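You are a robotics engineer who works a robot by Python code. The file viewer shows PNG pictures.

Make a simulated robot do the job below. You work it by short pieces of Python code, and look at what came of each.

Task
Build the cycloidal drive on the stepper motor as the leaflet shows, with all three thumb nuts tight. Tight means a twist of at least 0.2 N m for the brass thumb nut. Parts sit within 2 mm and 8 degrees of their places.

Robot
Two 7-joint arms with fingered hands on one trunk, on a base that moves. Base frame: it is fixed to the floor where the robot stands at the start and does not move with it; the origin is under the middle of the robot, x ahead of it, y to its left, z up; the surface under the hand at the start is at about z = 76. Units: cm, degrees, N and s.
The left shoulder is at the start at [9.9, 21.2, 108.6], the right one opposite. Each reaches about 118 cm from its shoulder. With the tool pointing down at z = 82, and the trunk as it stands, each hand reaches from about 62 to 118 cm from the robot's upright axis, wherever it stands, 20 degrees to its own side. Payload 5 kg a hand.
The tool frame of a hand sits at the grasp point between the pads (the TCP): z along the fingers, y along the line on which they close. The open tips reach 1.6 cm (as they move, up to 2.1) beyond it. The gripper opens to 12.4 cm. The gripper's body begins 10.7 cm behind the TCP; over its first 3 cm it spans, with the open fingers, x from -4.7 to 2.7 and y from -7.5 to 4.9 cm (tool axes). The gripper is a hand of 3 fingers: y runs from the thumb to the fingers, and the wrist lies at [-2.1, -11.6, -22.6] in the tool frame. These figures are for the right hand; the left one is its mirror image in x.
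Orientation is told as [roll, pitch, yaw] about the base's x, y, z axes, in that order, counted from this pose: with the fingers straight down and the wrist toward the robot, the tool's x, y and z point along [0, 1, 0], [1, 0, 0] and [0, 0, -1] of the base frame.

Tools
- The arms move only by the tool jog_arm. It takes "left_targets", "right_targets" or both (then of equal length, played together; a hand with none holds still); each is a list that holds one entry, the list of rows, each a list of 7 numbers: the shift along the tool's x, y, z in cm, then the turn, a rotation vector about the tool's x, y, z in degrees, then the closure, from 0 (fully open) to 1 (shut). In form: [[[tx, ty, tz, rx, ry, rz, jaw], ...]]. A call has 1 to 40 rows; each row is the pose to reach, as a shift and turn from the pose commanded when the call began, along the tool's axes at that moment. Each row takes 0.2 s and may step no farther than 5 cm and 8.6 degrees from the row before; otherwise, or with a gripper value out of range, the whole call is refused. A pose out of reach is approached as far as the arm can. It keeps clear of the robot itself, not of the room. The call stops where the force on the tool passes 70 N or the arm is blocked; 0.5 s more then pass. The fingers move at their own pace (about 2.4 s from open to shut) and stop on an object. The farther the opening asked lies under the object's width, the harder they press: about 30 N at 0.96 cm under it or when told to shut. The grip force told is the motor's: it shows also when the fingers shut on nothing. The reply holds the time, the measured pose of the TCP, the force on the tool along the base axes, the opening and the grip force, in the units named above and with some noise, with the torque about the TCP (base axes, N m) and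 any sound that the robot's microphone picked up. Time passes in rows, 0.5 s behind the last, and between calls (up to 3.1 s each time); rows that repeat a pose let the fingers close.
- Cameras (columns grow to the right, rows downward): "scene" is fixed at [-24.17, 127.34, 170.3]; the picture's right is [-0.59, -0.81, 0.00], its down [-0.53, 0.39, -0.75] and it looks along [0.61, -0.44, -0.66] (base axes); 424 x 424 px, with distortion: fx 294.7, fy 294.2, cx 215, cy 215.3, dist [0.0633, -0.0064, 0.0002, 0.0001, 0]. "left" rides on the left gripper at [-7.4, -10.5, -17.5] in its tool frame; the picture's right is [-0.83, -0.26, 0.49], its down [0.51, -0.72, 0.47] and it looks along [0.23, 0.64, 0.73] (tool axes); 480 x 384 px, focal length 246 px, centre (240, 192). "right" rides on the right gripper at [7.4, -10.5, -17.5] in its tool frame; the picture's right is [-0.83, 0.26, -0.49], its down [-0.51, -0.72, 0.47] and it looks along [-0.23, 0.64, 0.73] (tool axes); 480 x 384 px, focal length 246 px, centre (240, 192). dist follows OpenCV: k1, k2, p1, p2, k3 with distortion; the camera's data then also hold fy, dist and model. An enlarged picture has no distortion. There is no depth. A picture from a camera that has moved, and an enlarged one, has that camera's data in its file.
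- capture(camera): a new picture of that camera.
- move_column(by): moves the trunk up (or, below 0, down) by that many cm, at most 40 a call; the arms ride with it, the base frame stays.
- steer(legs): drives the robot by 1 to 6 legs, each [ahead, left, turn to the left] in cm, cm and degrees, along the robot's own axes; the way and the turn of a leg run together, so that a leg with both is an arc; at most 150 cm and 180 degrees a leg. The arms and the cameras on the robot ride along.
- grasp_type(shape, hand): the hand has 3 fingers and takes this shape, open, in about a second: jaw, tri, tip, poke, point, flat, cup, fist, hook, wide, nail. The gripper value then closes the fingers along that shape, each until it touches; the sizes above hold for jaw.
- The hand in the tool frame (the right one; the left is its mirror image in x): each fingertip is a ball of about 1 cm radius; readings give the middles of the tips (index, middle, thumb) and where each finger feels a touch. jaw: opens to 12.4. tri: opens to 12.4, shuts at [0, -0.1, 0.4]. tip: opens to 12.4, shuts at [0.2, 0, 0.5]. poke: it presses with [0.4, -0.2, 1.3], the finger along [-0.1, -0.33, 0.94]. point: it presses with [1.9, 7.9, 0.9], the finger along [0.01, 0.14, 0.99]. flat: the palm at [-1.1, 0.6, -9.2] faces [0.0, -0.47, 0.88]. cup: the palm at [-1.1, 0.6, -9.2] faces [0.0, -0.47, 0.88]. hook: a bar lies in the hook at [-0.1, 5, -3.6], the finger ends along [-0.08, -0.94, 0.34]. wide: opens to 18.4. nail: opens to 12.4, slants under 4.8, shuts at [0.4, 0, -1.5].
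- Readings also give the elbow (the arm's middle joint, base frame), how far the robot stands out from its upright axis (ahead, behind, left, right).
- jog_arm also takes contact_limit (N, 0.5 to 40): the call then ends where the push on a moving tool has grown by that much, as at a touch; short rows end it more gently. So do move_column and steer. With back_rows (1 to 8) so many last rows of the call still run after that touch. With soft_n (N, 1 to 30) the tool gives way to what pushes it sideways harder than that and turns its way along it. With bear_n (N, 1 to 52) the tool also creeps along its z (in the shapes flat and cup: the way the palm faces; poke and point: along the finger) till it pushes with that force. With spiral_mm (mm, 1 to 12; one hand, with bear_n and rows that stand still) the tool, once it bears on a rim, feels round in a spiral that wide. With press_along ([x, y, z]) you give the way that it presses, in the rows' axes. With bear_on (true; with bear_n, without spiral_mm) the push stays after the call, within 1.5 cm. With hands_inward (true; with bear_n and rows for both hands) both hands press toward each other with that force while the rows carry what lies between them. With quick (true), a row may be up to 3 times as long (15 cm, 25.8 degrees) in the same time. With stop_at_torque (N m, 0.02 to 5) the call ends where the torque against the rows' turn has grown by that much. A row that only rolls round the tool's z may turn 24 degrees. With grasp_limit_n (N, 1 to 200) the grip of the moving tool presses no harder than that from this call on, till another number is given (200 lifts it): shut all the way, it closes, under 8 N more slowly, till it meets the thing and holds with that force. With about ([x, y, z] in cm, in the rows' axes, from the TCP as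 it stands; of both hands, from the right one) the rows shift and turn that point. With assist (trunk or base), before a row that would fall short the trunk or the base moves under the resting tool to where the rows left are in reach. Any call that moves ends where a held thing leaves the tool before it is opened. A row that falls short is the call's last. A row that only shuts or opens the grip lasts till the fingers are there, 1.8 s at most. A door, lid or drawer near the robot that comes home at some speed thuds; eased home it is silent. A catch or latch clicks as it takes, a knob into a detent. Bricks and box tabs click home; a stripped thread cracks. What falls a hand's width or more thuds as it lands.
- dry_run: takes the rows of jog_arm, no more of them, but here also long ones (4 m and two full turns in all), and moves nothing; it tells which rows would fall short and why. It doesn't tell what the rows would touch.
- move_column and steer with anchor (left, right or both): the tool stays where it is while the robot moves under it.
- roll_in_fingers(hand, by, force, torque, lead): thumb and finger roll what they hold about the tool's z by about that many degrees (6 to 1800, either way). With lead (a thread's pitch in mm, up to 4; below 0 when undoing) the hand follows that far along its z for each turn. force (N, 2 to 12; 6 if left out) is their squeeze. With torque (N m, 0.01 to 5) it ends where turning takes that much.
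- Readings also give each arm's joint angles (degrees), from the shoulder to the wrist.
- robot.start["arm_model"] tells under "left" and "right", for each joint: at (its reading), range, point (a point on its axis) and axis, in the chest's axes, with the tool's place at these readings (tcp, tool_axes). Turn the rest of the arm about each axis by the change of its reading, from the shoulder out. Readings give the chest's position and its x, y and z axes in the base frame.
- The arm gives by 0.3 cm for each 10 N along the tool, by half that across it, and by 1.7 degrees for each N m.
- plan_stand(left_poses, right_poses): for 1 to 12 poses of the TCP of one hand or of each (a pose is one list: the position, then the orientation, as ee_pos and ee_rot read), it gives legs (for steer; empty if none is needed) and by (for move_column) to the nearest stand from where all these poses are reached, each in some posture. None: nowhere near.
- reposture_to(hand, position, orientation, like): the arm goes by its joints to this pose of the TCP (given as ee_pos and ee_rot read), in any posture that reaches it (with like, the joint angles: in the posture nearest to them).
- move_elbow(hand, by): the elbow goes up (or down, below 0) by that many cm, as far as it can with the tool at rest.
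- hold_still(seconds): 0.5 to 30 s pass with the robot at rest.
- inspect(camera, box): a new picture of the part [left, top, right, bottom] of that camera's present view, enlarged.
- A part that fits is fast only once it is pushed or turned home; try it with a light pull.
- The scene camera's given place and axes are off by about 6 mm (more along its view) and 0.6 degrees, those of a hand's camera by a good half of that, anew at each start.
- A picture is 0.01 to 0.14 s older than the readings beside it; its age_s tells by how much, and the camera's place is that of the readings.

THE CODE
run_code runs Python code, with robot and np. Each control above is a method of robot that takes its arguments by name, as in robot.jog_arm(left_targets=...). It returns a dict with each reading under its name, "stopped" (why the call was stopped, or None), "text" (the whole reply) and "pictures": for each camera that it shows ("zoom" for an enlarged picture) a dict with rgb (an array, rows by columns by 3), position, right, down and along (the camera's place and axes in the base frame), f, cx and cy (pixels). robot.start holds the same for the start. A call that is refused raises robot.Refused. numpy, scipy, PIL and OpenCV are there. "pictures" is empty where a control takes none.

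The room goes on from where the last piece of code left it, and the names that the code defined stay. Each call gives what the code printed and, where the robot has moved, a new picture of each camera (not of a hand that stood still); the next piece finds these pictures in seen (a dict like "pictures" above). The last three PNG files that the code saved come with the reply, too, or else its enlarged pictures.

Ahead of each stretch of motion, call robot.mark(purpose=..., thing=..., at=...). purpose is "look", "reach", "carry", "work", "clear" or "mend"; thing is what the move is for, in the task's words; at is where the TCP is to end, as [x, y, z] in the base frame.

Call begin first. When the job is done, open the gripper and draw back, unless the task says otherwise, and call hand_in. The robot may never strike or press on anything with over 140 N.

Request:
begin()

```text
The code runs in /workdir/runs/start0.
time: 0.0
left_ee_pos: [66.32, 53.17, 106.71]
left_ee_rot: [0.0, -0.1, -0.1]
left_contact_force: [0.1, -0.3, 0.2]
left_ft_torque: [0.01, 0.0, 0.01]
left_width: 12.36
left_gripper_force: 0.0
left_shape: jaw
left_fingertips: [[-0.9, 7.07, 0.46], [1.62, 7.14, 0.52], [-0.04, -7.18, 0.19]]
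left_joint angles: [79.7, 63.2, 1.5, 108.0, 66.6, -105.5, 16.0]
left_elbow: [27.08, 64.01, 95.36]
right_ee_pos: [80.58, 0.16, 103.73]
right_ee_rot: [0.1, 0.0, -0.1]
right_contact_force: [0.2, 0.1, 0.6]
right_ft_torque: [0.0, -0.01, 0.02]
right_width: 12.36
right_gripper_force: 0.0
right_shape: jaw
right_fingertips: [[0.93, 7.18, 0.43], [-1.61, 7.19, 0.5], [-0.04, -7.21, 0.24]]
right_joint angles: [106.9, 14.4, -40.5, 100.2, 34.9, -115.2, 47.1]
right_elbow: [54.91, -30.64, 95.75]
trunk travel left (down, up): [-27.5, 28.8]
robot x, y, heading: [0.09, 0.09, 0.1]
stands out: [90.1, 29.7, 72.8, 39.4]
chest position: [8.3, -0.06, 109.77]
chest axes: [[0.8074, 0.0, -0.59], [0.0, 1.0, 0.0], [0.59, 0.0, 0.8074]]
at 0 s; pictures: scene, right, left
```

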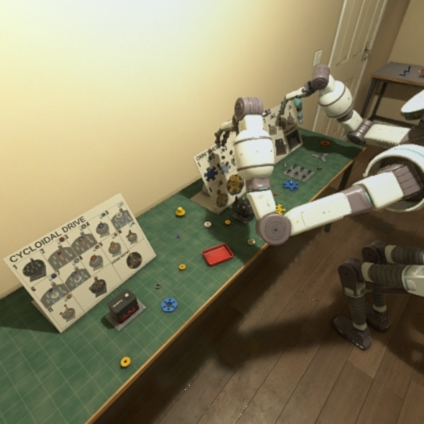

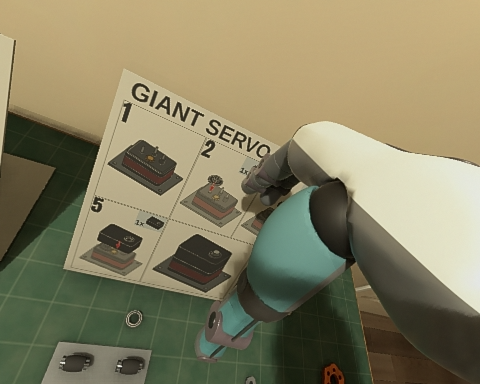

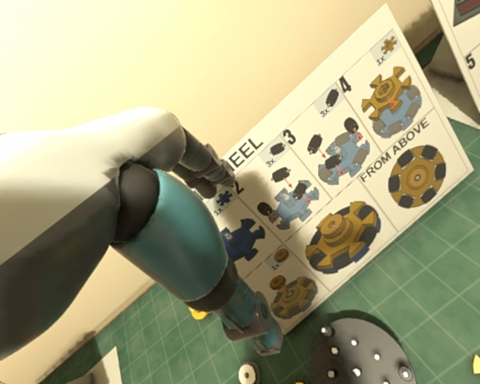

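```python
from PIL import Image
import cv2
def save(p,name,scale=1):
    im=Image.fromarray(p['rgb'] if isinstance(p,dict) else p)
    if scale!=1: im=im.resize((int(im.width*scale),int(im.height*scale)),Image.LANCZOS)
    im.save(name)
print(robot.start.keys())
print({k:v for k,v in robot.start['pictures']['scene'].items() if k!='rgb'})
r=robot.inspect(camera='scene',box=[0,185,165,350]); p=r['pictures']['zoom']; print(p['rgb'].shape,{k:v for k,v in p.items() if k!='rgb'})
save(p,'a.png',2)
r=robot.inspect(camera='scene',box=[90,180,290,380]); save(r['pictures']['zoom'],'b.png',2)
r=robot.inspect(camera='scene',box=[200,100,380,280]); save(r['pictures']['zoom'],'c.png',2)
print(robot.start['arm_model'])
```

```text
dict_keys(['stopped', 'text', 'time', 'left_ee_pos', 'left_ee_rot', 'left_contact_force', 'left_ft_torque', 'left_width', 'left_gripper_force', 'left_shape', 'left_fingertips', 'left_joint angles', 'left_elbow', 'right_ee_pos', 'right_ee_rot', 'right_contact_force', 'right_ft_torque', 'right_width', 'right_gripper_force', 'right_shape', 'right_fingertips', 'right_joint angles', 'right_elbow', 'trunk travel left (down, up)', 'robot x, y, heading', 'stands out', 'chest position', 'chest axes', 'pictures', 'arm_model'])
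{'position': array([-24.17, 127.34, 170.3 ]), 'right': array([-0.5893, -0.8079,  0.    ]), 'down': array([-0.5306,  0.387 , -0.7541]), 'along': array([ 0.6092, -0.4444, -0.6568]), 'f': 294.7, 'cx': 215.0, 'cy': 215.3, 'fy': 294.2, 'dist': array([ 0.0633, -0.0064,  0.0002,  0.0001,  0.    ]), 'model': 'radial', 'age_s': 0.037}
(424, 424, 3) {'position': array([-24.17, 127.34, 170.3 ]), 'right': array([-0.5893, -0.8079,  0.    ]), 'down': array([-0.5306,  0.387 , -0.7541]), 'along': array([ 0.6092, -0.4444, -0.6568]), 'f': 765.5, 'cx': 546.0, 'cy': 78.5, 'age_s': 0.037}
{'left': {'at': [79.68, 63.23, 1.47, 108.04, 66.56, -105.55, 16.0], 'range': [[-66.0, 170.0], [-23.0, 147.0], [-147.0, 147.0], [2.0, 144.0], [-164.0, 164.0], [-115.0, 115.0], [-172.0, 172.0]], 'point': [[2.0, 12.79, 0.0], [2.0, 21.17, 0.0], [8.36, 33.99, -1.16], [23.76, 63.93, -0.31], [25.61, 63.24, 14.13], [25.96, 55.26, 43.08], [31.22, 55.26, 41.49]], 'axis': [[0.0, -1.0, 0.0], [0.1791, 0.0, 0.9838], [-0.4431, -0.8929, 0.0806], [0.8827, -0.4502, -0.1347], [-0.0116, 0.2656, -0.964], [-0.0798, -0.9613, -0.2638], [-0.9572, 0.0, 0.2896]], 'slides': [False, False, False, False, False, False, False], 'tcp': [48.61, 53.13, 31.71], 'tool_axes': [[0.0, 1.0, 0.0], [0.8073, 0.0, 0.5902], [0.5902, 0.0, -0.8073]]}, 'right': {'at': [106.88, 14.41, -40.49, 100.15, 34.9, -115.17, 47.09], 'range': [[-66.0, 170.0], [-23.0, 147.0], [-147.0, 147.0], [2.0, 144.0], [-164.0, 164.0], [-115.0, 115.0], [-172.0, 172.0]], 'point': [[2.0, -12.8, 0.0], [2.0, -21.17, 0.0], [15.3, -24.74, 4.04], [46.1, -30.82, 16.24], [46.1, -21.93, 27.8], [39.24, -2.03, 49.21], [44.5, -2.03, 47.62]], 'axis': [[0.0, -1.0, 0.0], [0.2904, 0.0, -0.9569], [0.9268, -0.2488, 0.2813], [-0.3696, -0.7366, 0.5663], [-0.2286, 0.6629, 0.713], [0.2121, -0.6809, 0.701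], [0.9572, 0.0, -0.2895]], 'slides': [False, False, False, False, False, False, False], 'tcp': [61.9, 0.11, 37.84], 'tool_axes': [[0.0, 1.0, 0.0], [0.8073, 0.0, 0.5902], [0.5902, 0.0, -0.8073]]}}
at 0 s; pictures: a.png, b.png, c.png
```

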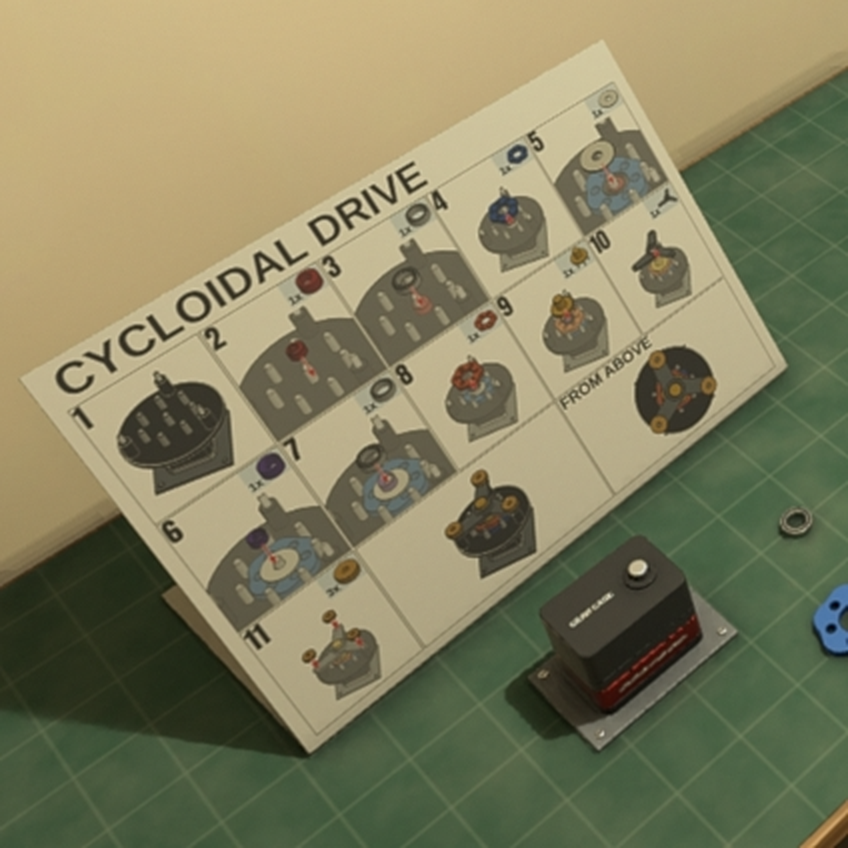

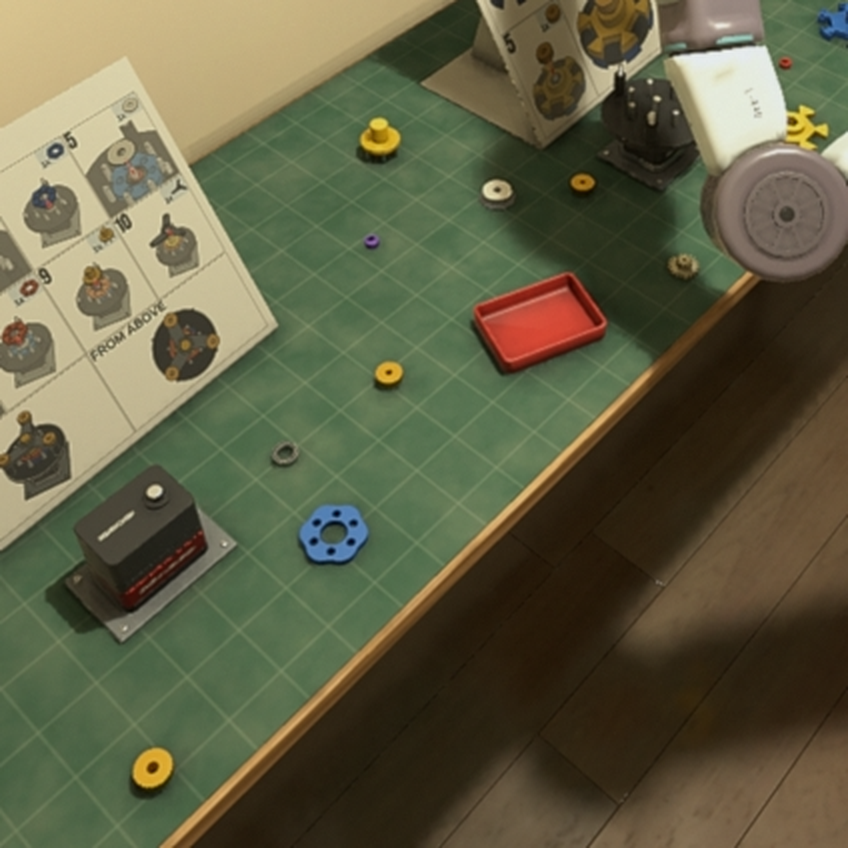

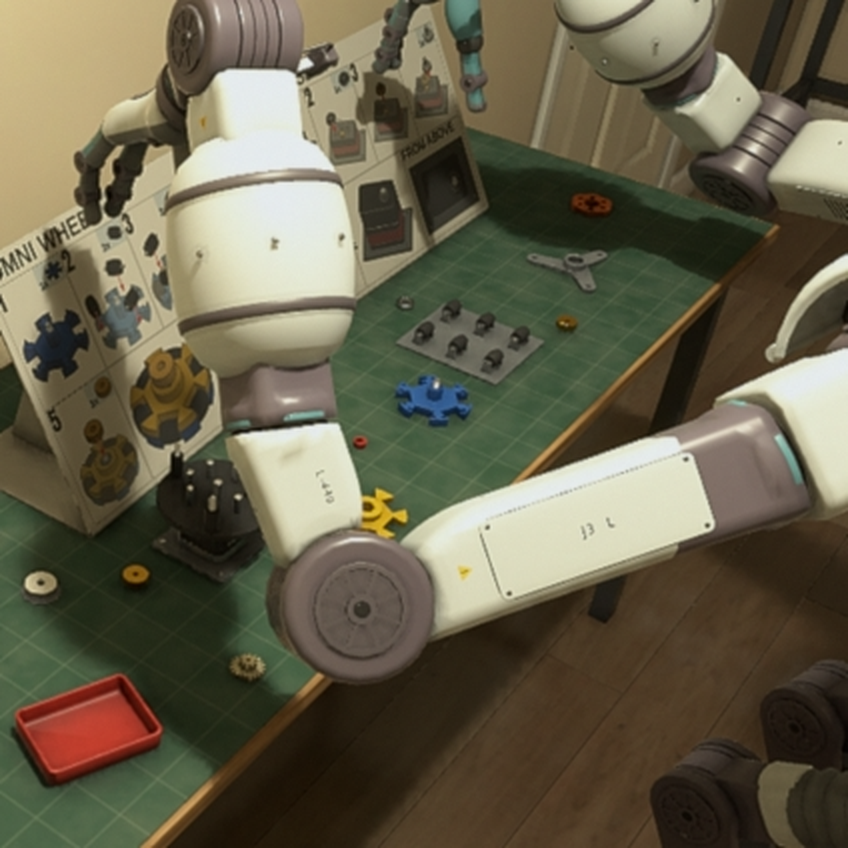

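```python
def zoom(cam,box,name=None,scale=2):
    r=robot.inspect(camera=cam,box=box); p=r['pictures']['zoom']
    if name: save(p,name,scale)
    return p
zoom('scene',[10,235,85,310],'a.png',2.4)
zoom('scene',[62,195,137,270],'b.png',2.4)
zoom('scene',[75,225,150,300],'c.png',2.4)
```

```text
at 0 s; pictures: a.png, b.png, c.png
```

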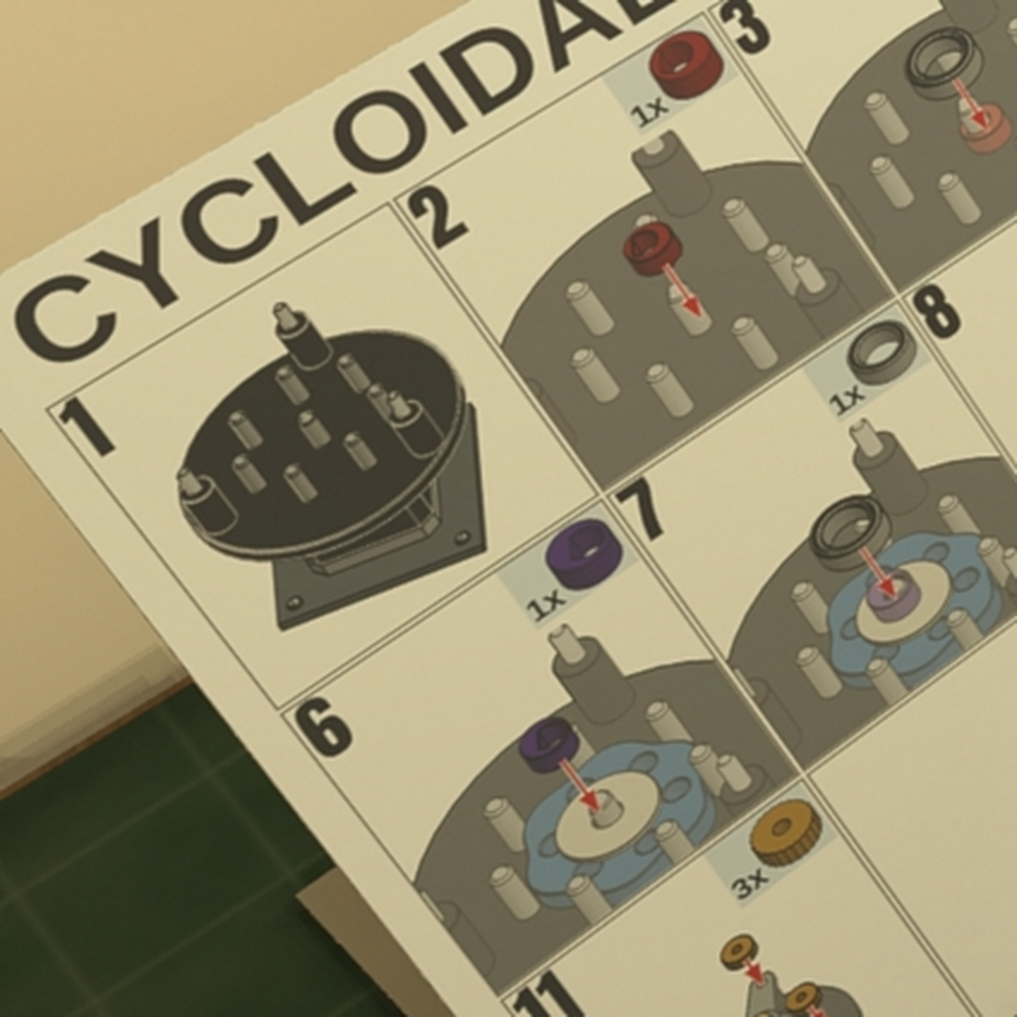

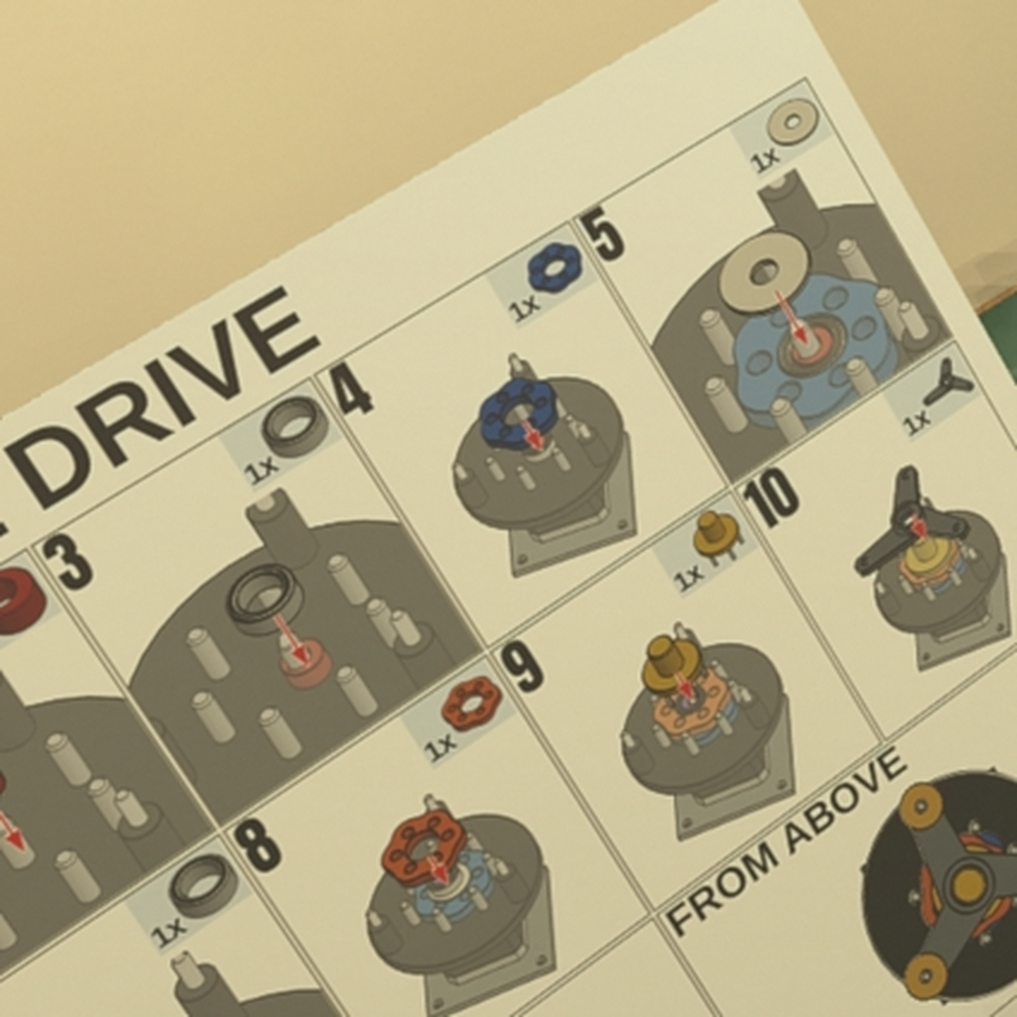

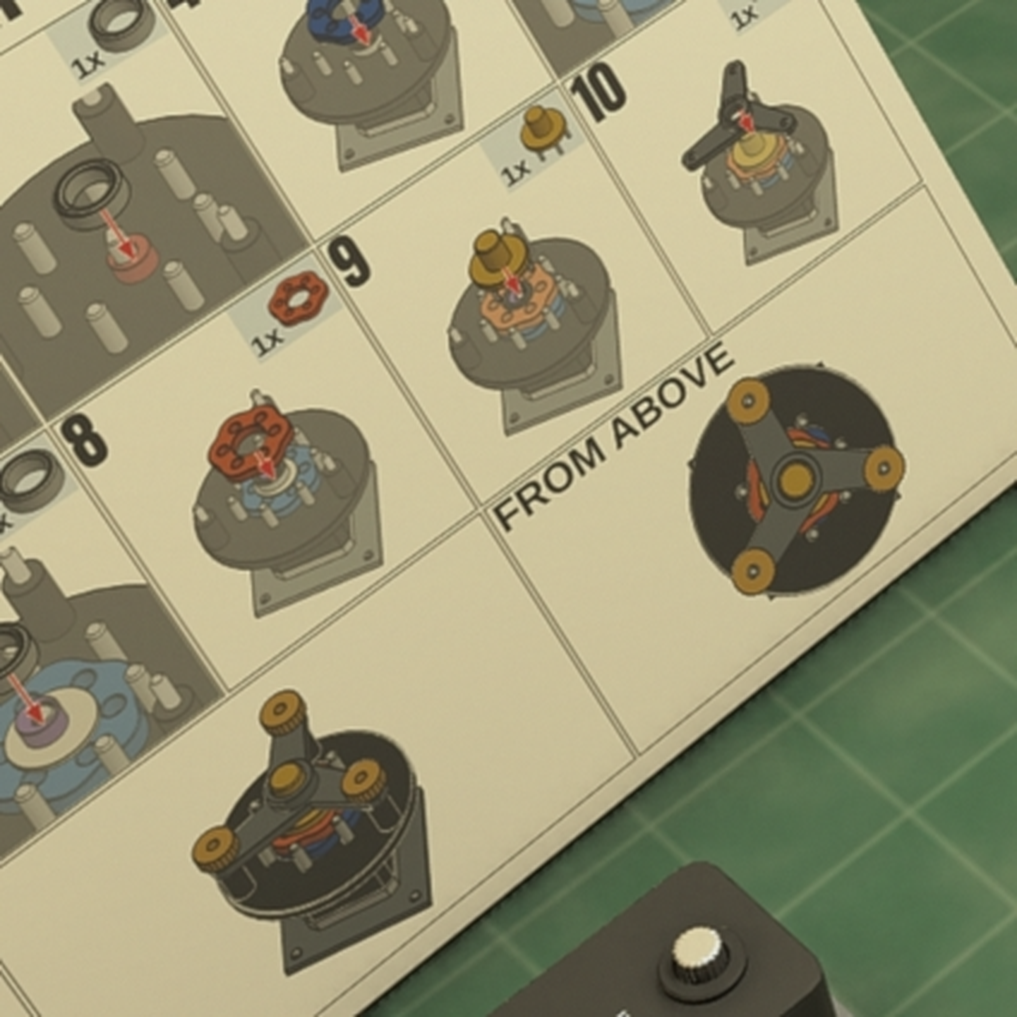

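```python
def ray(p,u,v):
    x=(u-p['cx'])/p['f']; y=(v-p['cy'])/p.get('fy',p['f'])
    if 'dist' in p and p['dist'] is not None:
        q=cv2.undistortPoints(np.array([[[x,y]]],float),np.eye(3),np.array(p['dist']))[0,0]; x,y=q
    d=np.array(p['along'])+x*np.array(p['right'])+y*np.array(p['down'])
    return np.array(p['position'],float),d/np.linalg.norm(d)
def onz(p,u,v,z):
    o,d=ray(p,u,v); return o+d*(z-o[2])/d[2]
def proj(p,P):
    P=np.atleast_2d(np.array(P,float))-p['position']
    x=P@p['right']/(P@p['along']); y=P@p['down']/(P@p['along'])
    if 'dist' in p and p['dist'] is not None:
        k=p['dist']; r2=x*x+y*y; s=1+k[0]*r2+k[1]*r2*r2
        x,y=x*s+2*k[2]*x*y+k[3]*(r2+2*x*x), y*s+k[2]*(r2+2*y*y)+2*k[3]*x*y
    return np.c_[x*p['f']+p['cx'], y*p.get('fy',p['f'])+p['cy']]
S0=robot.start['pictures']['scene']
items={'ynut_big':(125.5,362),'blue':(169,305),'bear1':(157.5,286.5),'nutA':(182,267),'purple':(178,236.5),'hub':(180,212),'washer':(207.5,224.5),'nutB':(228,222),'base':(243,209),'gear':(251,242),'red':(276.5,193.5),'bear2':(286,164),'nutC':(320.5,168.5),'spider':(321,156),'orange':(325.5,143.5),'omni_y':(280,208),'omni_b':(292,184),'tray':(217,255)}
tiles=[]
for k,(u,v) in items.items():
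    print(k,onz(S0,u,v,76.5).round(1))
    w=18
    p=zoom('scene',[u-w,v-w,u+w,v+w])
    im=cv2.resize(p['rgb'],(340,340),interpolation=cv2.INTER_CUBIC).copy()
    cv2.putText(im,k,(5,20),0,0.7,(255,255,255),2)
    tiles.append(im)
for i,n in enumerate('ab'):
    t=tiles[i*9:i*9+9]
    save(np.vstack([np.hstack(t[j*3:j*3+3]) for j in range(3)]),n+'.png')
```

```text
ynut_big [ 23.9 126.   76.5]
blue [ 33.1 105.9  76.5]
bear1 [ 42.5 105.6  76.5]
nutA [45.  93.3 76.5]
purple [60.9 85.8 76.5]
hub [74.9 76.3 76.5]
washer [59.6 70.6 76.5]
nutB [55.3 61.8 76.5]
base [58.5 49.8 76.5]
gear [39.1 61.6 76.5]
red [57.9 27.3 76.5]
bear2 [75.7  1.6 76.5]
nutC [ 60.2 -10.7  76.5]
spider [ 69.4 -22.6  76.5]
orange [ 78.3 -38.   76.5]
omni_y [48.3 34.5 76.5]
omni_b [59.1 14.3 76.5]
tray [41.8 78.2 76.5]
at 0 s; pictures: a.png, b.png
```

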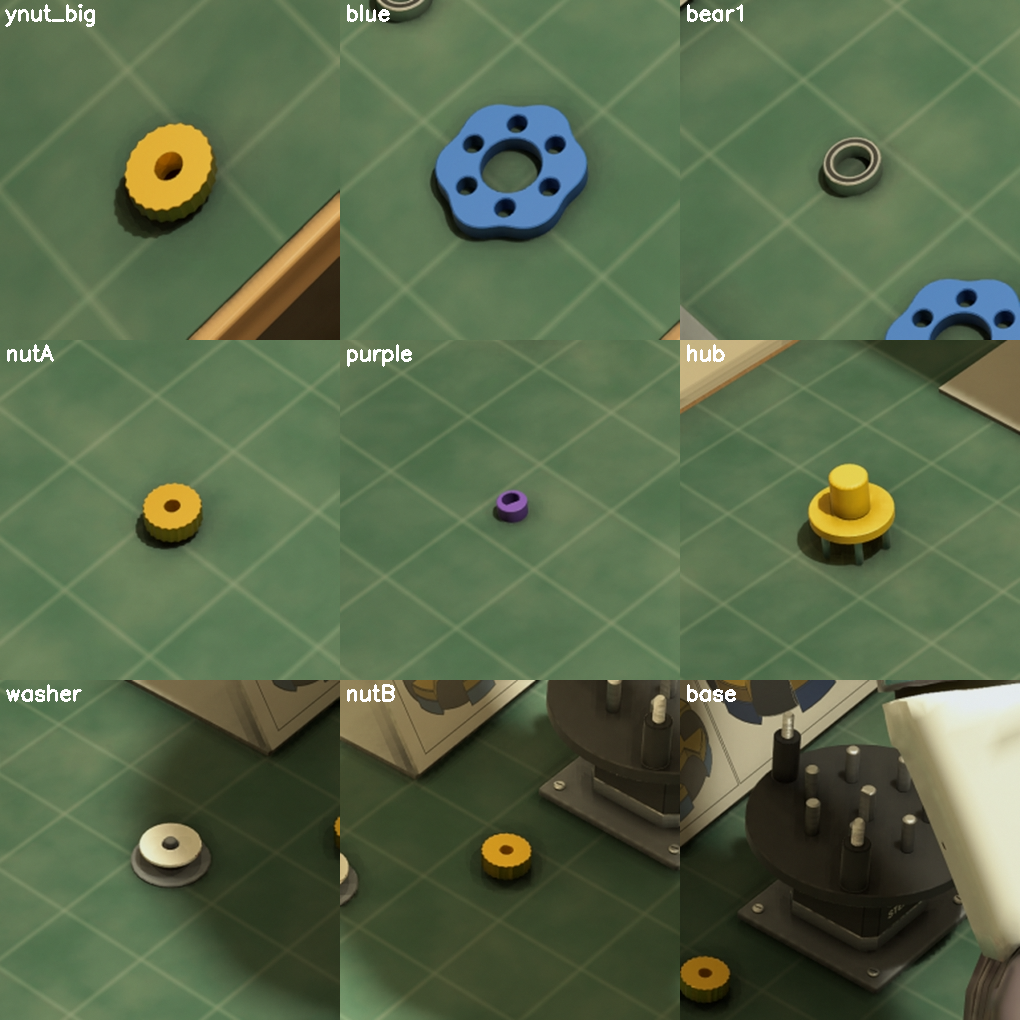

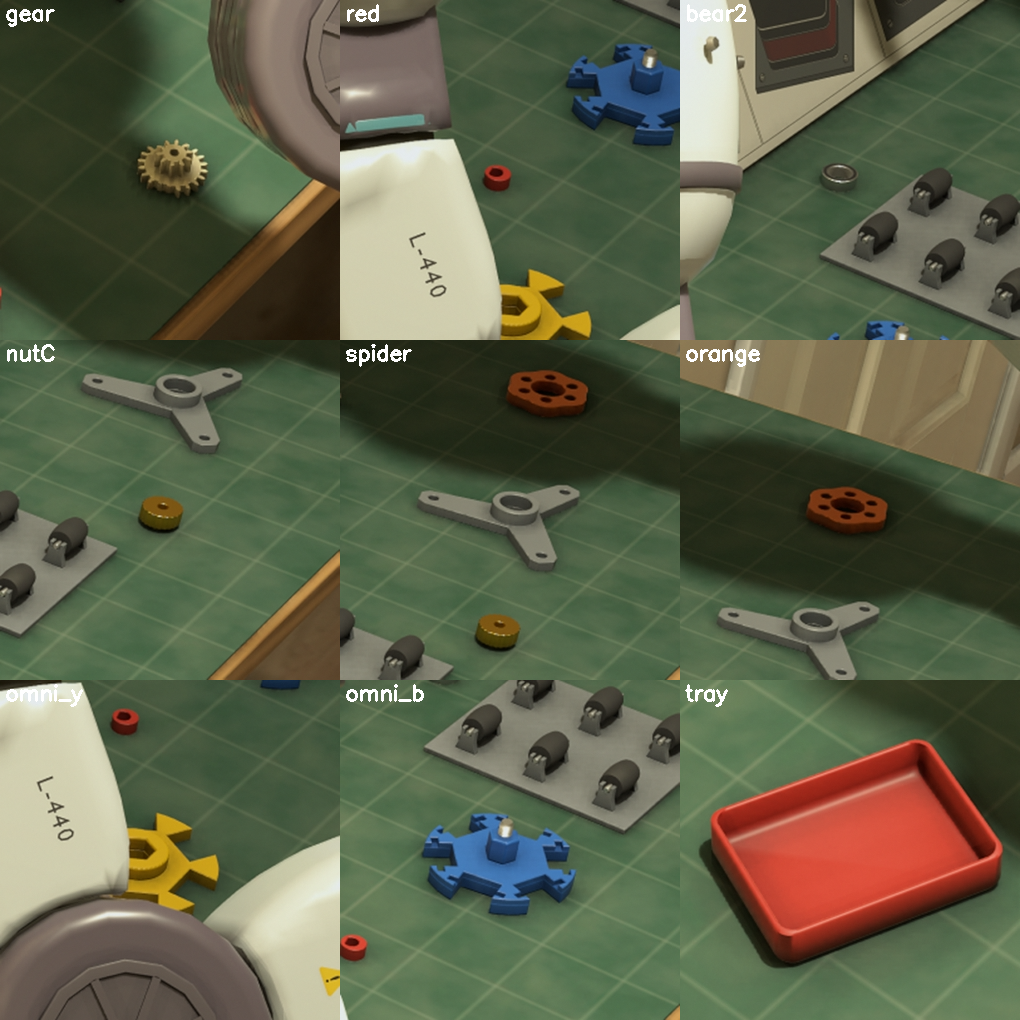

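```python
def ortho(p,x0,x1,y0,y1,z,res):
    # picture: up = +x, left = +y
    xs=np.arange(x1,x0,-res); ys=np.arange(y1,y0,-res)
    Y,X=np.meshgrid(ys,xs)
    P=np.c_[X.ravel(),Y.ravel(),np.full(X.size,z)]
    uv=proj(p,P).astype(np.float32)
    bad=((P-p['position'])@p['along'])<=0
    uv[bad]=-100
    return cv2.remap(p['rgb'],uv[:,0].reshape(X.shape),uv[:,1].reshape(X.shape),cv2.INTER_CUBIC)
im=ortho(S0,0,120,-70,150,76,0.2).copy()
for x in range(0,121,10):
    cv2.line(im,(0,int((120-x)/0.2)),(12,int((120-x)/0.2)),(255,255,255),1); cv2.putText(im,str(x),(14,int((120-x)/0.2)),0,0.4,(255,255,255),1)
for y in range(-70,151,10):
    cv2.line(im,(int((150-y)/0.2),0),(int((150-y)/0.2),12),(255,0,0),1); cv2.putText(im,str(y),(int((150-y)/0.2),24),0,0.4,(255,0,0),1)
save(im,'a.png')
L0=robot.start['pictures']['left'];R0=robot.start['pictures']['right']
pl=zoom('left',[260,264,420,384],'b.png',2)
pr=zoom('right',[60,264,360,384],'c.png',2)
print(pl['rgb'].shape,pr['rgb'].shape)
for k in (L0,R0,pl,pr): print({a:b for a,b in k.items() if a!='rgb'})
print(onz(S0,86,423,76),onz(S0,266,243,76),onz(S0,364,148,76))
```

```text
(384, 480, 3) (384, 480, 3)
{'position': array([ 55.7 ,  45.64, 124.22]), 'right': array([-0.2625, -0.8298, -0.4925]), 'down': array([-0.7207,  0.5079, -0.4719]), 'along': array([ 0.6417,  0.231 , -0.7313]), 'f': 246.2, 'cx': 240.0, 'cy': 192.0, 'age_s': 0.031}
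{'position': array([ 70.16,   7.48, 121.38]), 'right': array([ 0.2606, -0.8302,  0.4927]), 'down': array([-0.7216, -0.5066, -0.4719]), 'along': array([ 0.6415, -0.2325, -0.731 ]), 'f': 246.2, 'cx': 240.0, 'cy': 192.0, 'age_s': 0.044}
{'position': array([ 55.7 ,  45.64, 124.22]), 'right': array([-0.2625, -0.8298, -0.4925]), 'down': array([-0.7207,  0.5079, -0.4719]), 'along': array([ 0.6417,  0.231 , -0.7313]), 'f': 738.5, 'cx': -60.0, 'cy': -192.0, 'age_s': 0.031}
{'position': array([ 70.16,   7.48, 121.38]), 'right': array([ 0.2606, -0.8302,  0.4927]), 'down': array([-0.7216, -0.5066, -0.4719]), 'along': array([ 0.6415, -0.2325, -0.731 ]), 'f': 393.9, 'cx': 288.0, 'cy': 76.8, 'age_s': 0.044}
[ 15.89805441 140.19721799  76.        ] [35.14133722 56.38126363 76.        ] [ 60.16450547 -53.09639533  76.        ]
at 0 s; pictures: a.png, b.png, c.png
```

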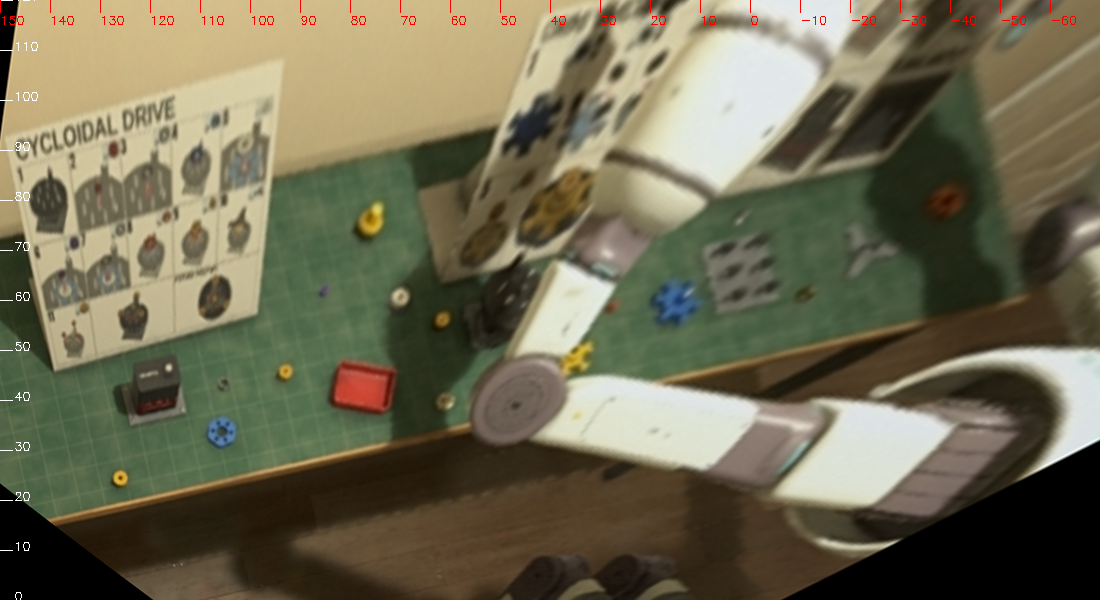

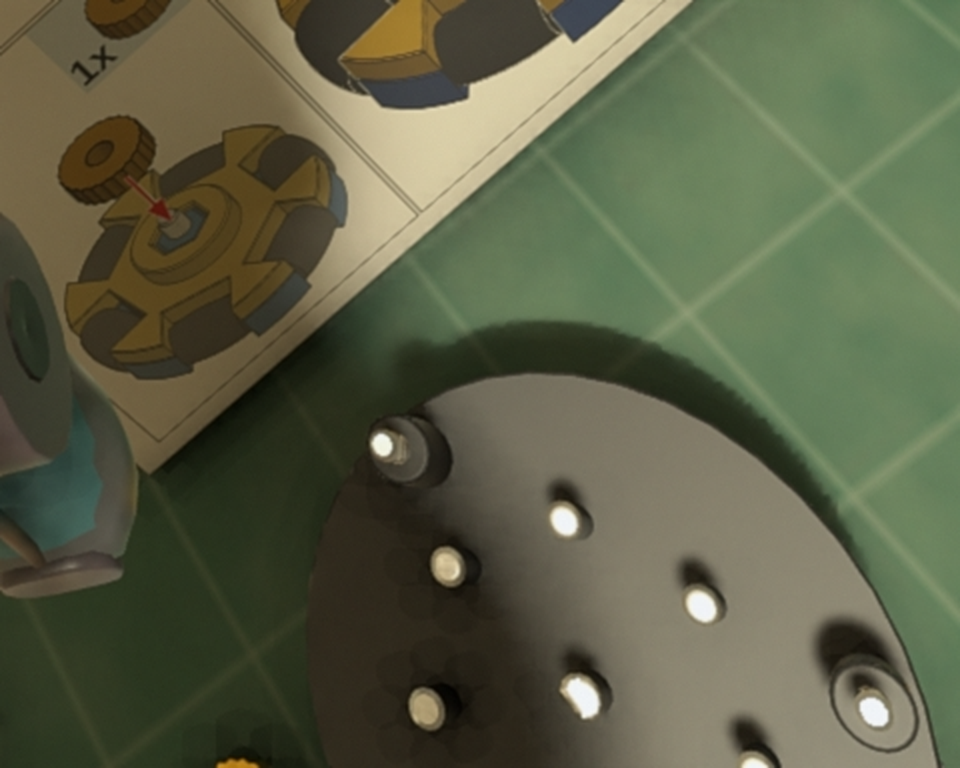

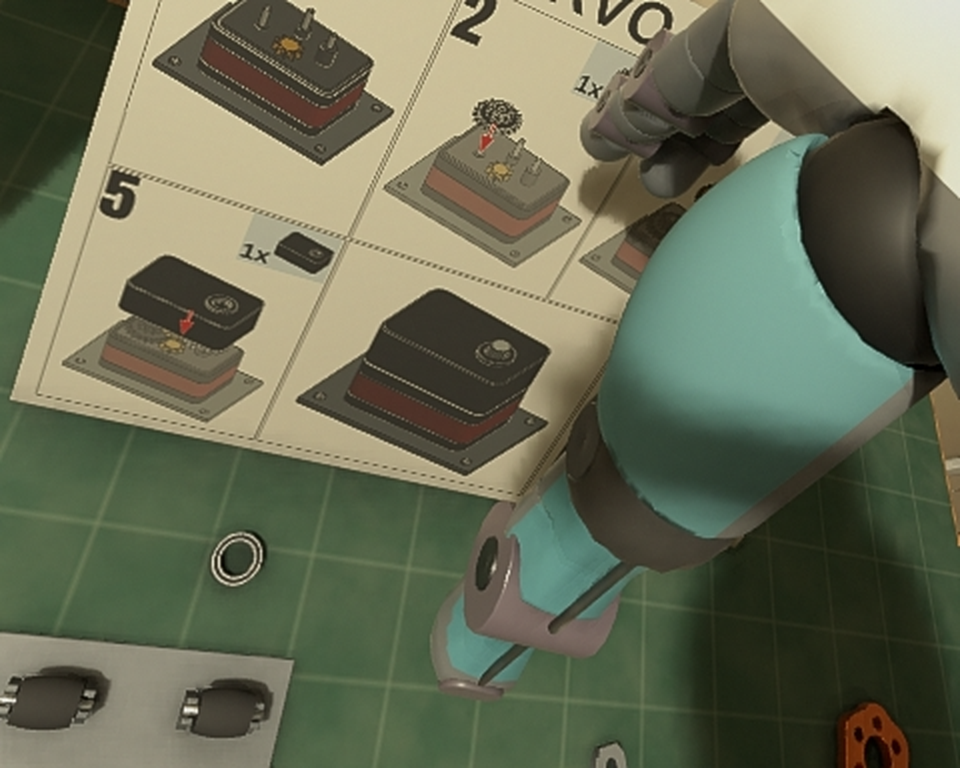

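```python
b_l=zoom('left',[310,309,420,384],'a.png',2)
b_s=zoom('scene',[222,185,266,229],'b.png',2.4)
t=[]
for (u,v) in [(178,236.5),(275,192),(157.5,286.5),(207.5,223.5)]:
    p=zoom('scene',[u-6,v-6,u+6,v+6]); t.append(cv2.resize(p['rgb'],(500,500),interpolation=cv2.INTER_CUBIC)); print(p['f'],p['cx'],p['cy'],p['rgb'].shape)
save(np.vstack([np.hstack(t[:2]),np.hstack(t[2:])]),'c.png')
print(b_l['f'],b_l['cx'],b_l['cy'],b_s['f'],b_s['cx'],b_s['cy'])
```

```text
4755.5 808.1 -130.5 (424, 424, 3)
4755.5 -753.0 587.7 (424, 424, 3)
4755.5 1134.4 -931.6 (424, 424, 3)
4755.5 333.3 78.9 (424, 424, 3)
1074.2 -305.5 -453.8 2837.8 -66.8 292.0
at 0 s; pictures: a.png, b.png, c.png
```

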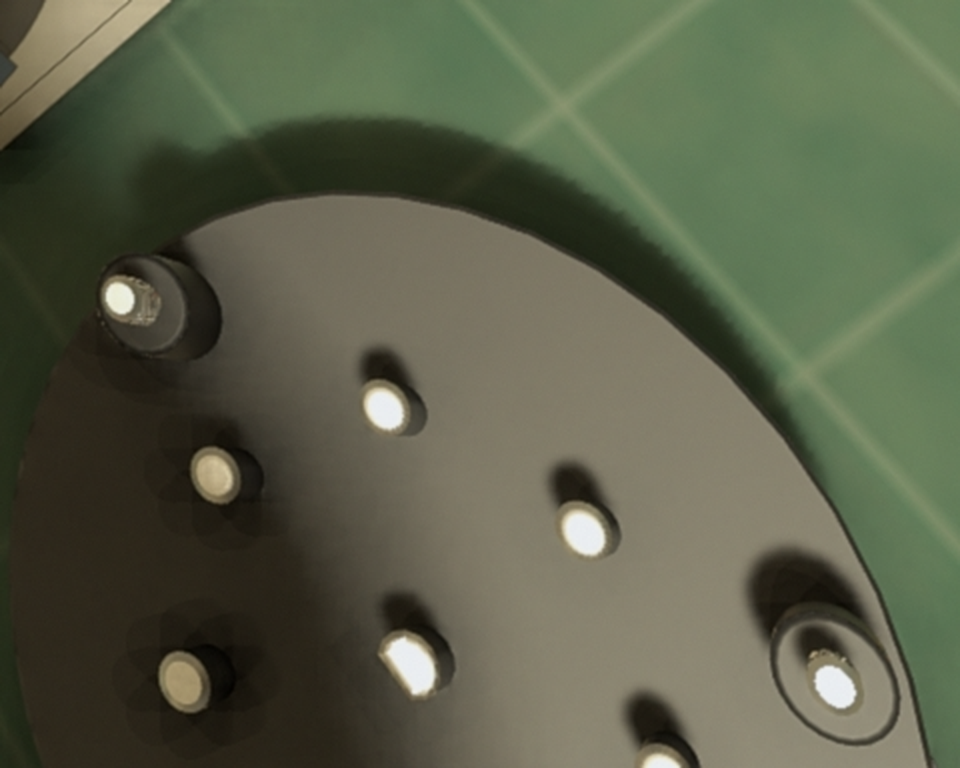

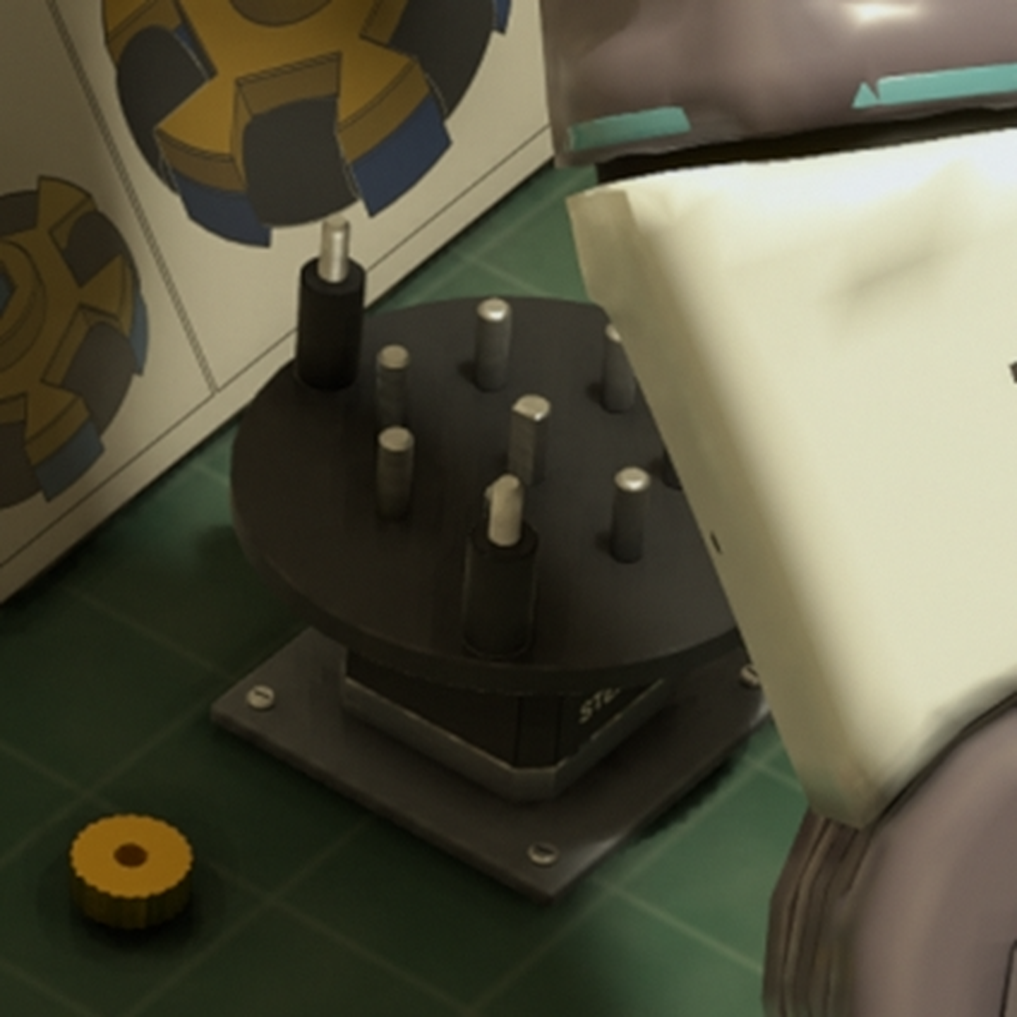

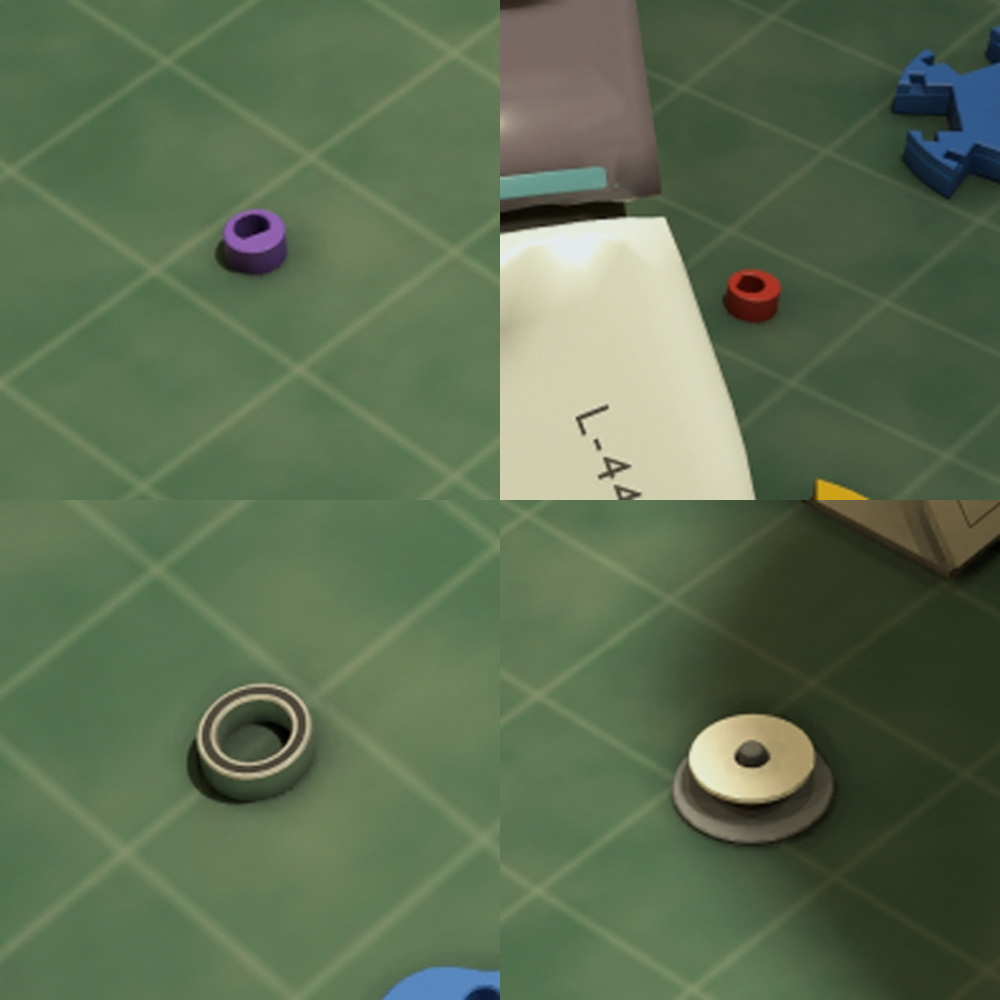

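```python
np.set_printoptions(precision=3,suppress=True,linewidth=160)
def tri(rays):
    A=np.zeros((3,3));b=np.zeros(3)
    for o,d in rays:
        M=np.eye(3)-np.outer(d,d);A+=M;b+=M@o
    P=np.linalg.solve(A,b)
    return P,[np.linalg.norm(np.cross(P-o,d)) for o,d in rays]
def rs(p,u,v,s): return ray(p,(u+.5)/s-.5,(v+.5)/s-.5)
pairs={'post_far':((120,298),(337,223)),'p1':((386,407),(493,308)),'p2':((215,475),(393,355)),'p3':((183,681),(396,437)),'shaft':((411,664),(532,405)),'p4':((585,528),(621,330))}
for k,(a,b) in pairs.items():
    print(k,*tri([rs(b_l,*a,2),rs(b_s,*b,2.4)]))
print(tri([ray(R0,135,318.5),ray(S0,285.8,164.2)]))
# table height from servo leaflet corner etc.
print('leaflet corner',tri([ray(pl,152/2,474/2),rs(zoom('scene',[200,100,380,280]),94,532,2)]))
```

```text
post_far [60.434 53.221 85.844] [np.float64(0.19559211645026559), np.float64(0.19559211645027078)]
p1 [58.188 50.649 83.818] [np.float64(0.09682197791780255), np.float64(0.09682197791777129)]
p2 [58.142 53.419 83.911] [np.float64(0.13175793588990364), np.float64(0.13175793588991297)]
p3 [55.987 55.122 83.959] [np.float64(0.1279207562151561), np.float64(0.12792075621514723)]
shaft [55.326 52.007 83.725] [np.float64(0.08216327504548888), np.float64(0.08216327504550862)]
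p4 [56.09  48.923 83.753] [np.float64(0.06186874612903228), np.float64(0.06186874612903264)]
(array([75.939,  2.006, 76.46 ]), [np.float64(0.34690473855061493), np.float64(0.34690473855059695)])
leaflet corner (array([63.094, 61.67 , 76.713]), [np.float64(0.2177070662371866), np.float64(0.21770706623718514)])
at 0 s; pictures: 034_zoom.png
```

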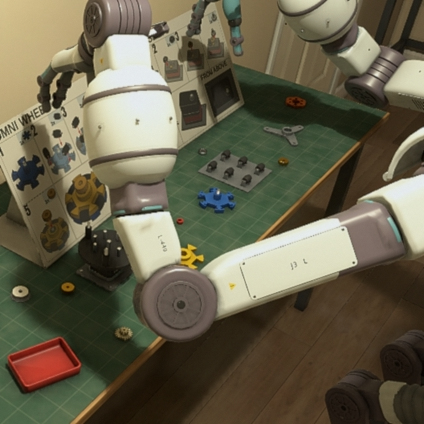

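```python
def top(p,c,z,half,n=500,grid=1.0,label=None):
    res=2*half/n
    xs=c[0]+half-(np.arange(n)+.5)*res; ys=c[1]+half-(np.arange(n)+.5)*res
    Y,X=np.meshgrid(ys,xs)
    uv=proj(p,np.c_[X.ravel(),Y.ravel(),np.full(X.size,z)]).astype(np.float32)
    im=cv2.remap(p['rgb'],uv[:,0].reshape(X.shape),uv[:,1].reshape(X.shape),cv2.INTER_CUBIC).copy()
    if grid:
        for k in range(-int(half/grid),int(half/grid)+1):
            q=int(round(n/2+k*grid/res))
            L=14 if k==0 else 7
            for a,b in [((q,0),(q,L)),((0,q),(L,q)),((q,n-1),(q,n-1-L)),((n-1,q),(n-1-L,q))]: cv2.line(im,a,b,(255,255,255),1)
    if label: cv2.putText(im,label,(16,30),0,0.5,(255,255,255),1)
    return im
def zoomat(cam,P,half_px,full=None):
    f=full if full is not None else (S0 if cam=='scene' else robot.capture(camera=cam)['pictures'][cam])
    u,v=proj(f,P)[0]; H,W=f['rgb'].shape[:2]
    hx=half_px; hy=half_px*H/W
    box=[max(0,u-hx),max(0,v-hy),min(W,u+hx),min(H,v+hy)]
    return robot.inspect(camera=cam,box=[float(b) for b in box])['pictures']['zoom']
def mosaic(t,cols,name):
    t=list(t)
    while len(t)%cols: t.append(np.zeros_like(t[0]))
    save(np.vstack([np.hstack(t[i:i+cols]) for i in range(0,len(t),cols)]),name)
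parts={'red':((57.9,28.3),76.8,2),'purple':((60.7,85.9),76.8,2),'bear1':((42.3,105.6),76.8,2),'blue':((33,105.9),76.8,4),'orange':((78,-37.5),76.8,5),'spider':((69.4,-22),76.8,8),'washer':((59,71),78,4),'hub':((73.5,77),78.2,4),'nutB':((55,62),77.1,2),'nutA':((44.7,93.4),77.1,2),'nutC':((59.7,-10),77.1,3)}
t=[];Z0={}
for k,(c,z,h) in parts.items():
    Z0[k]=zoomat('scene',[*c,z],20)
    t.append(top(Z0[k],c,z,h,n=400,label=f'{k} {c} z{z} h{h}'))
mosaic(t[:6],3,'a.png');mosaic(t[6:],3,'b.png')
save(top(b_l,(55.3,52),83.8,6.5,n=910),'c.png')
```

```text
at 0 s; pictures: a.png, b.png, c.png
```

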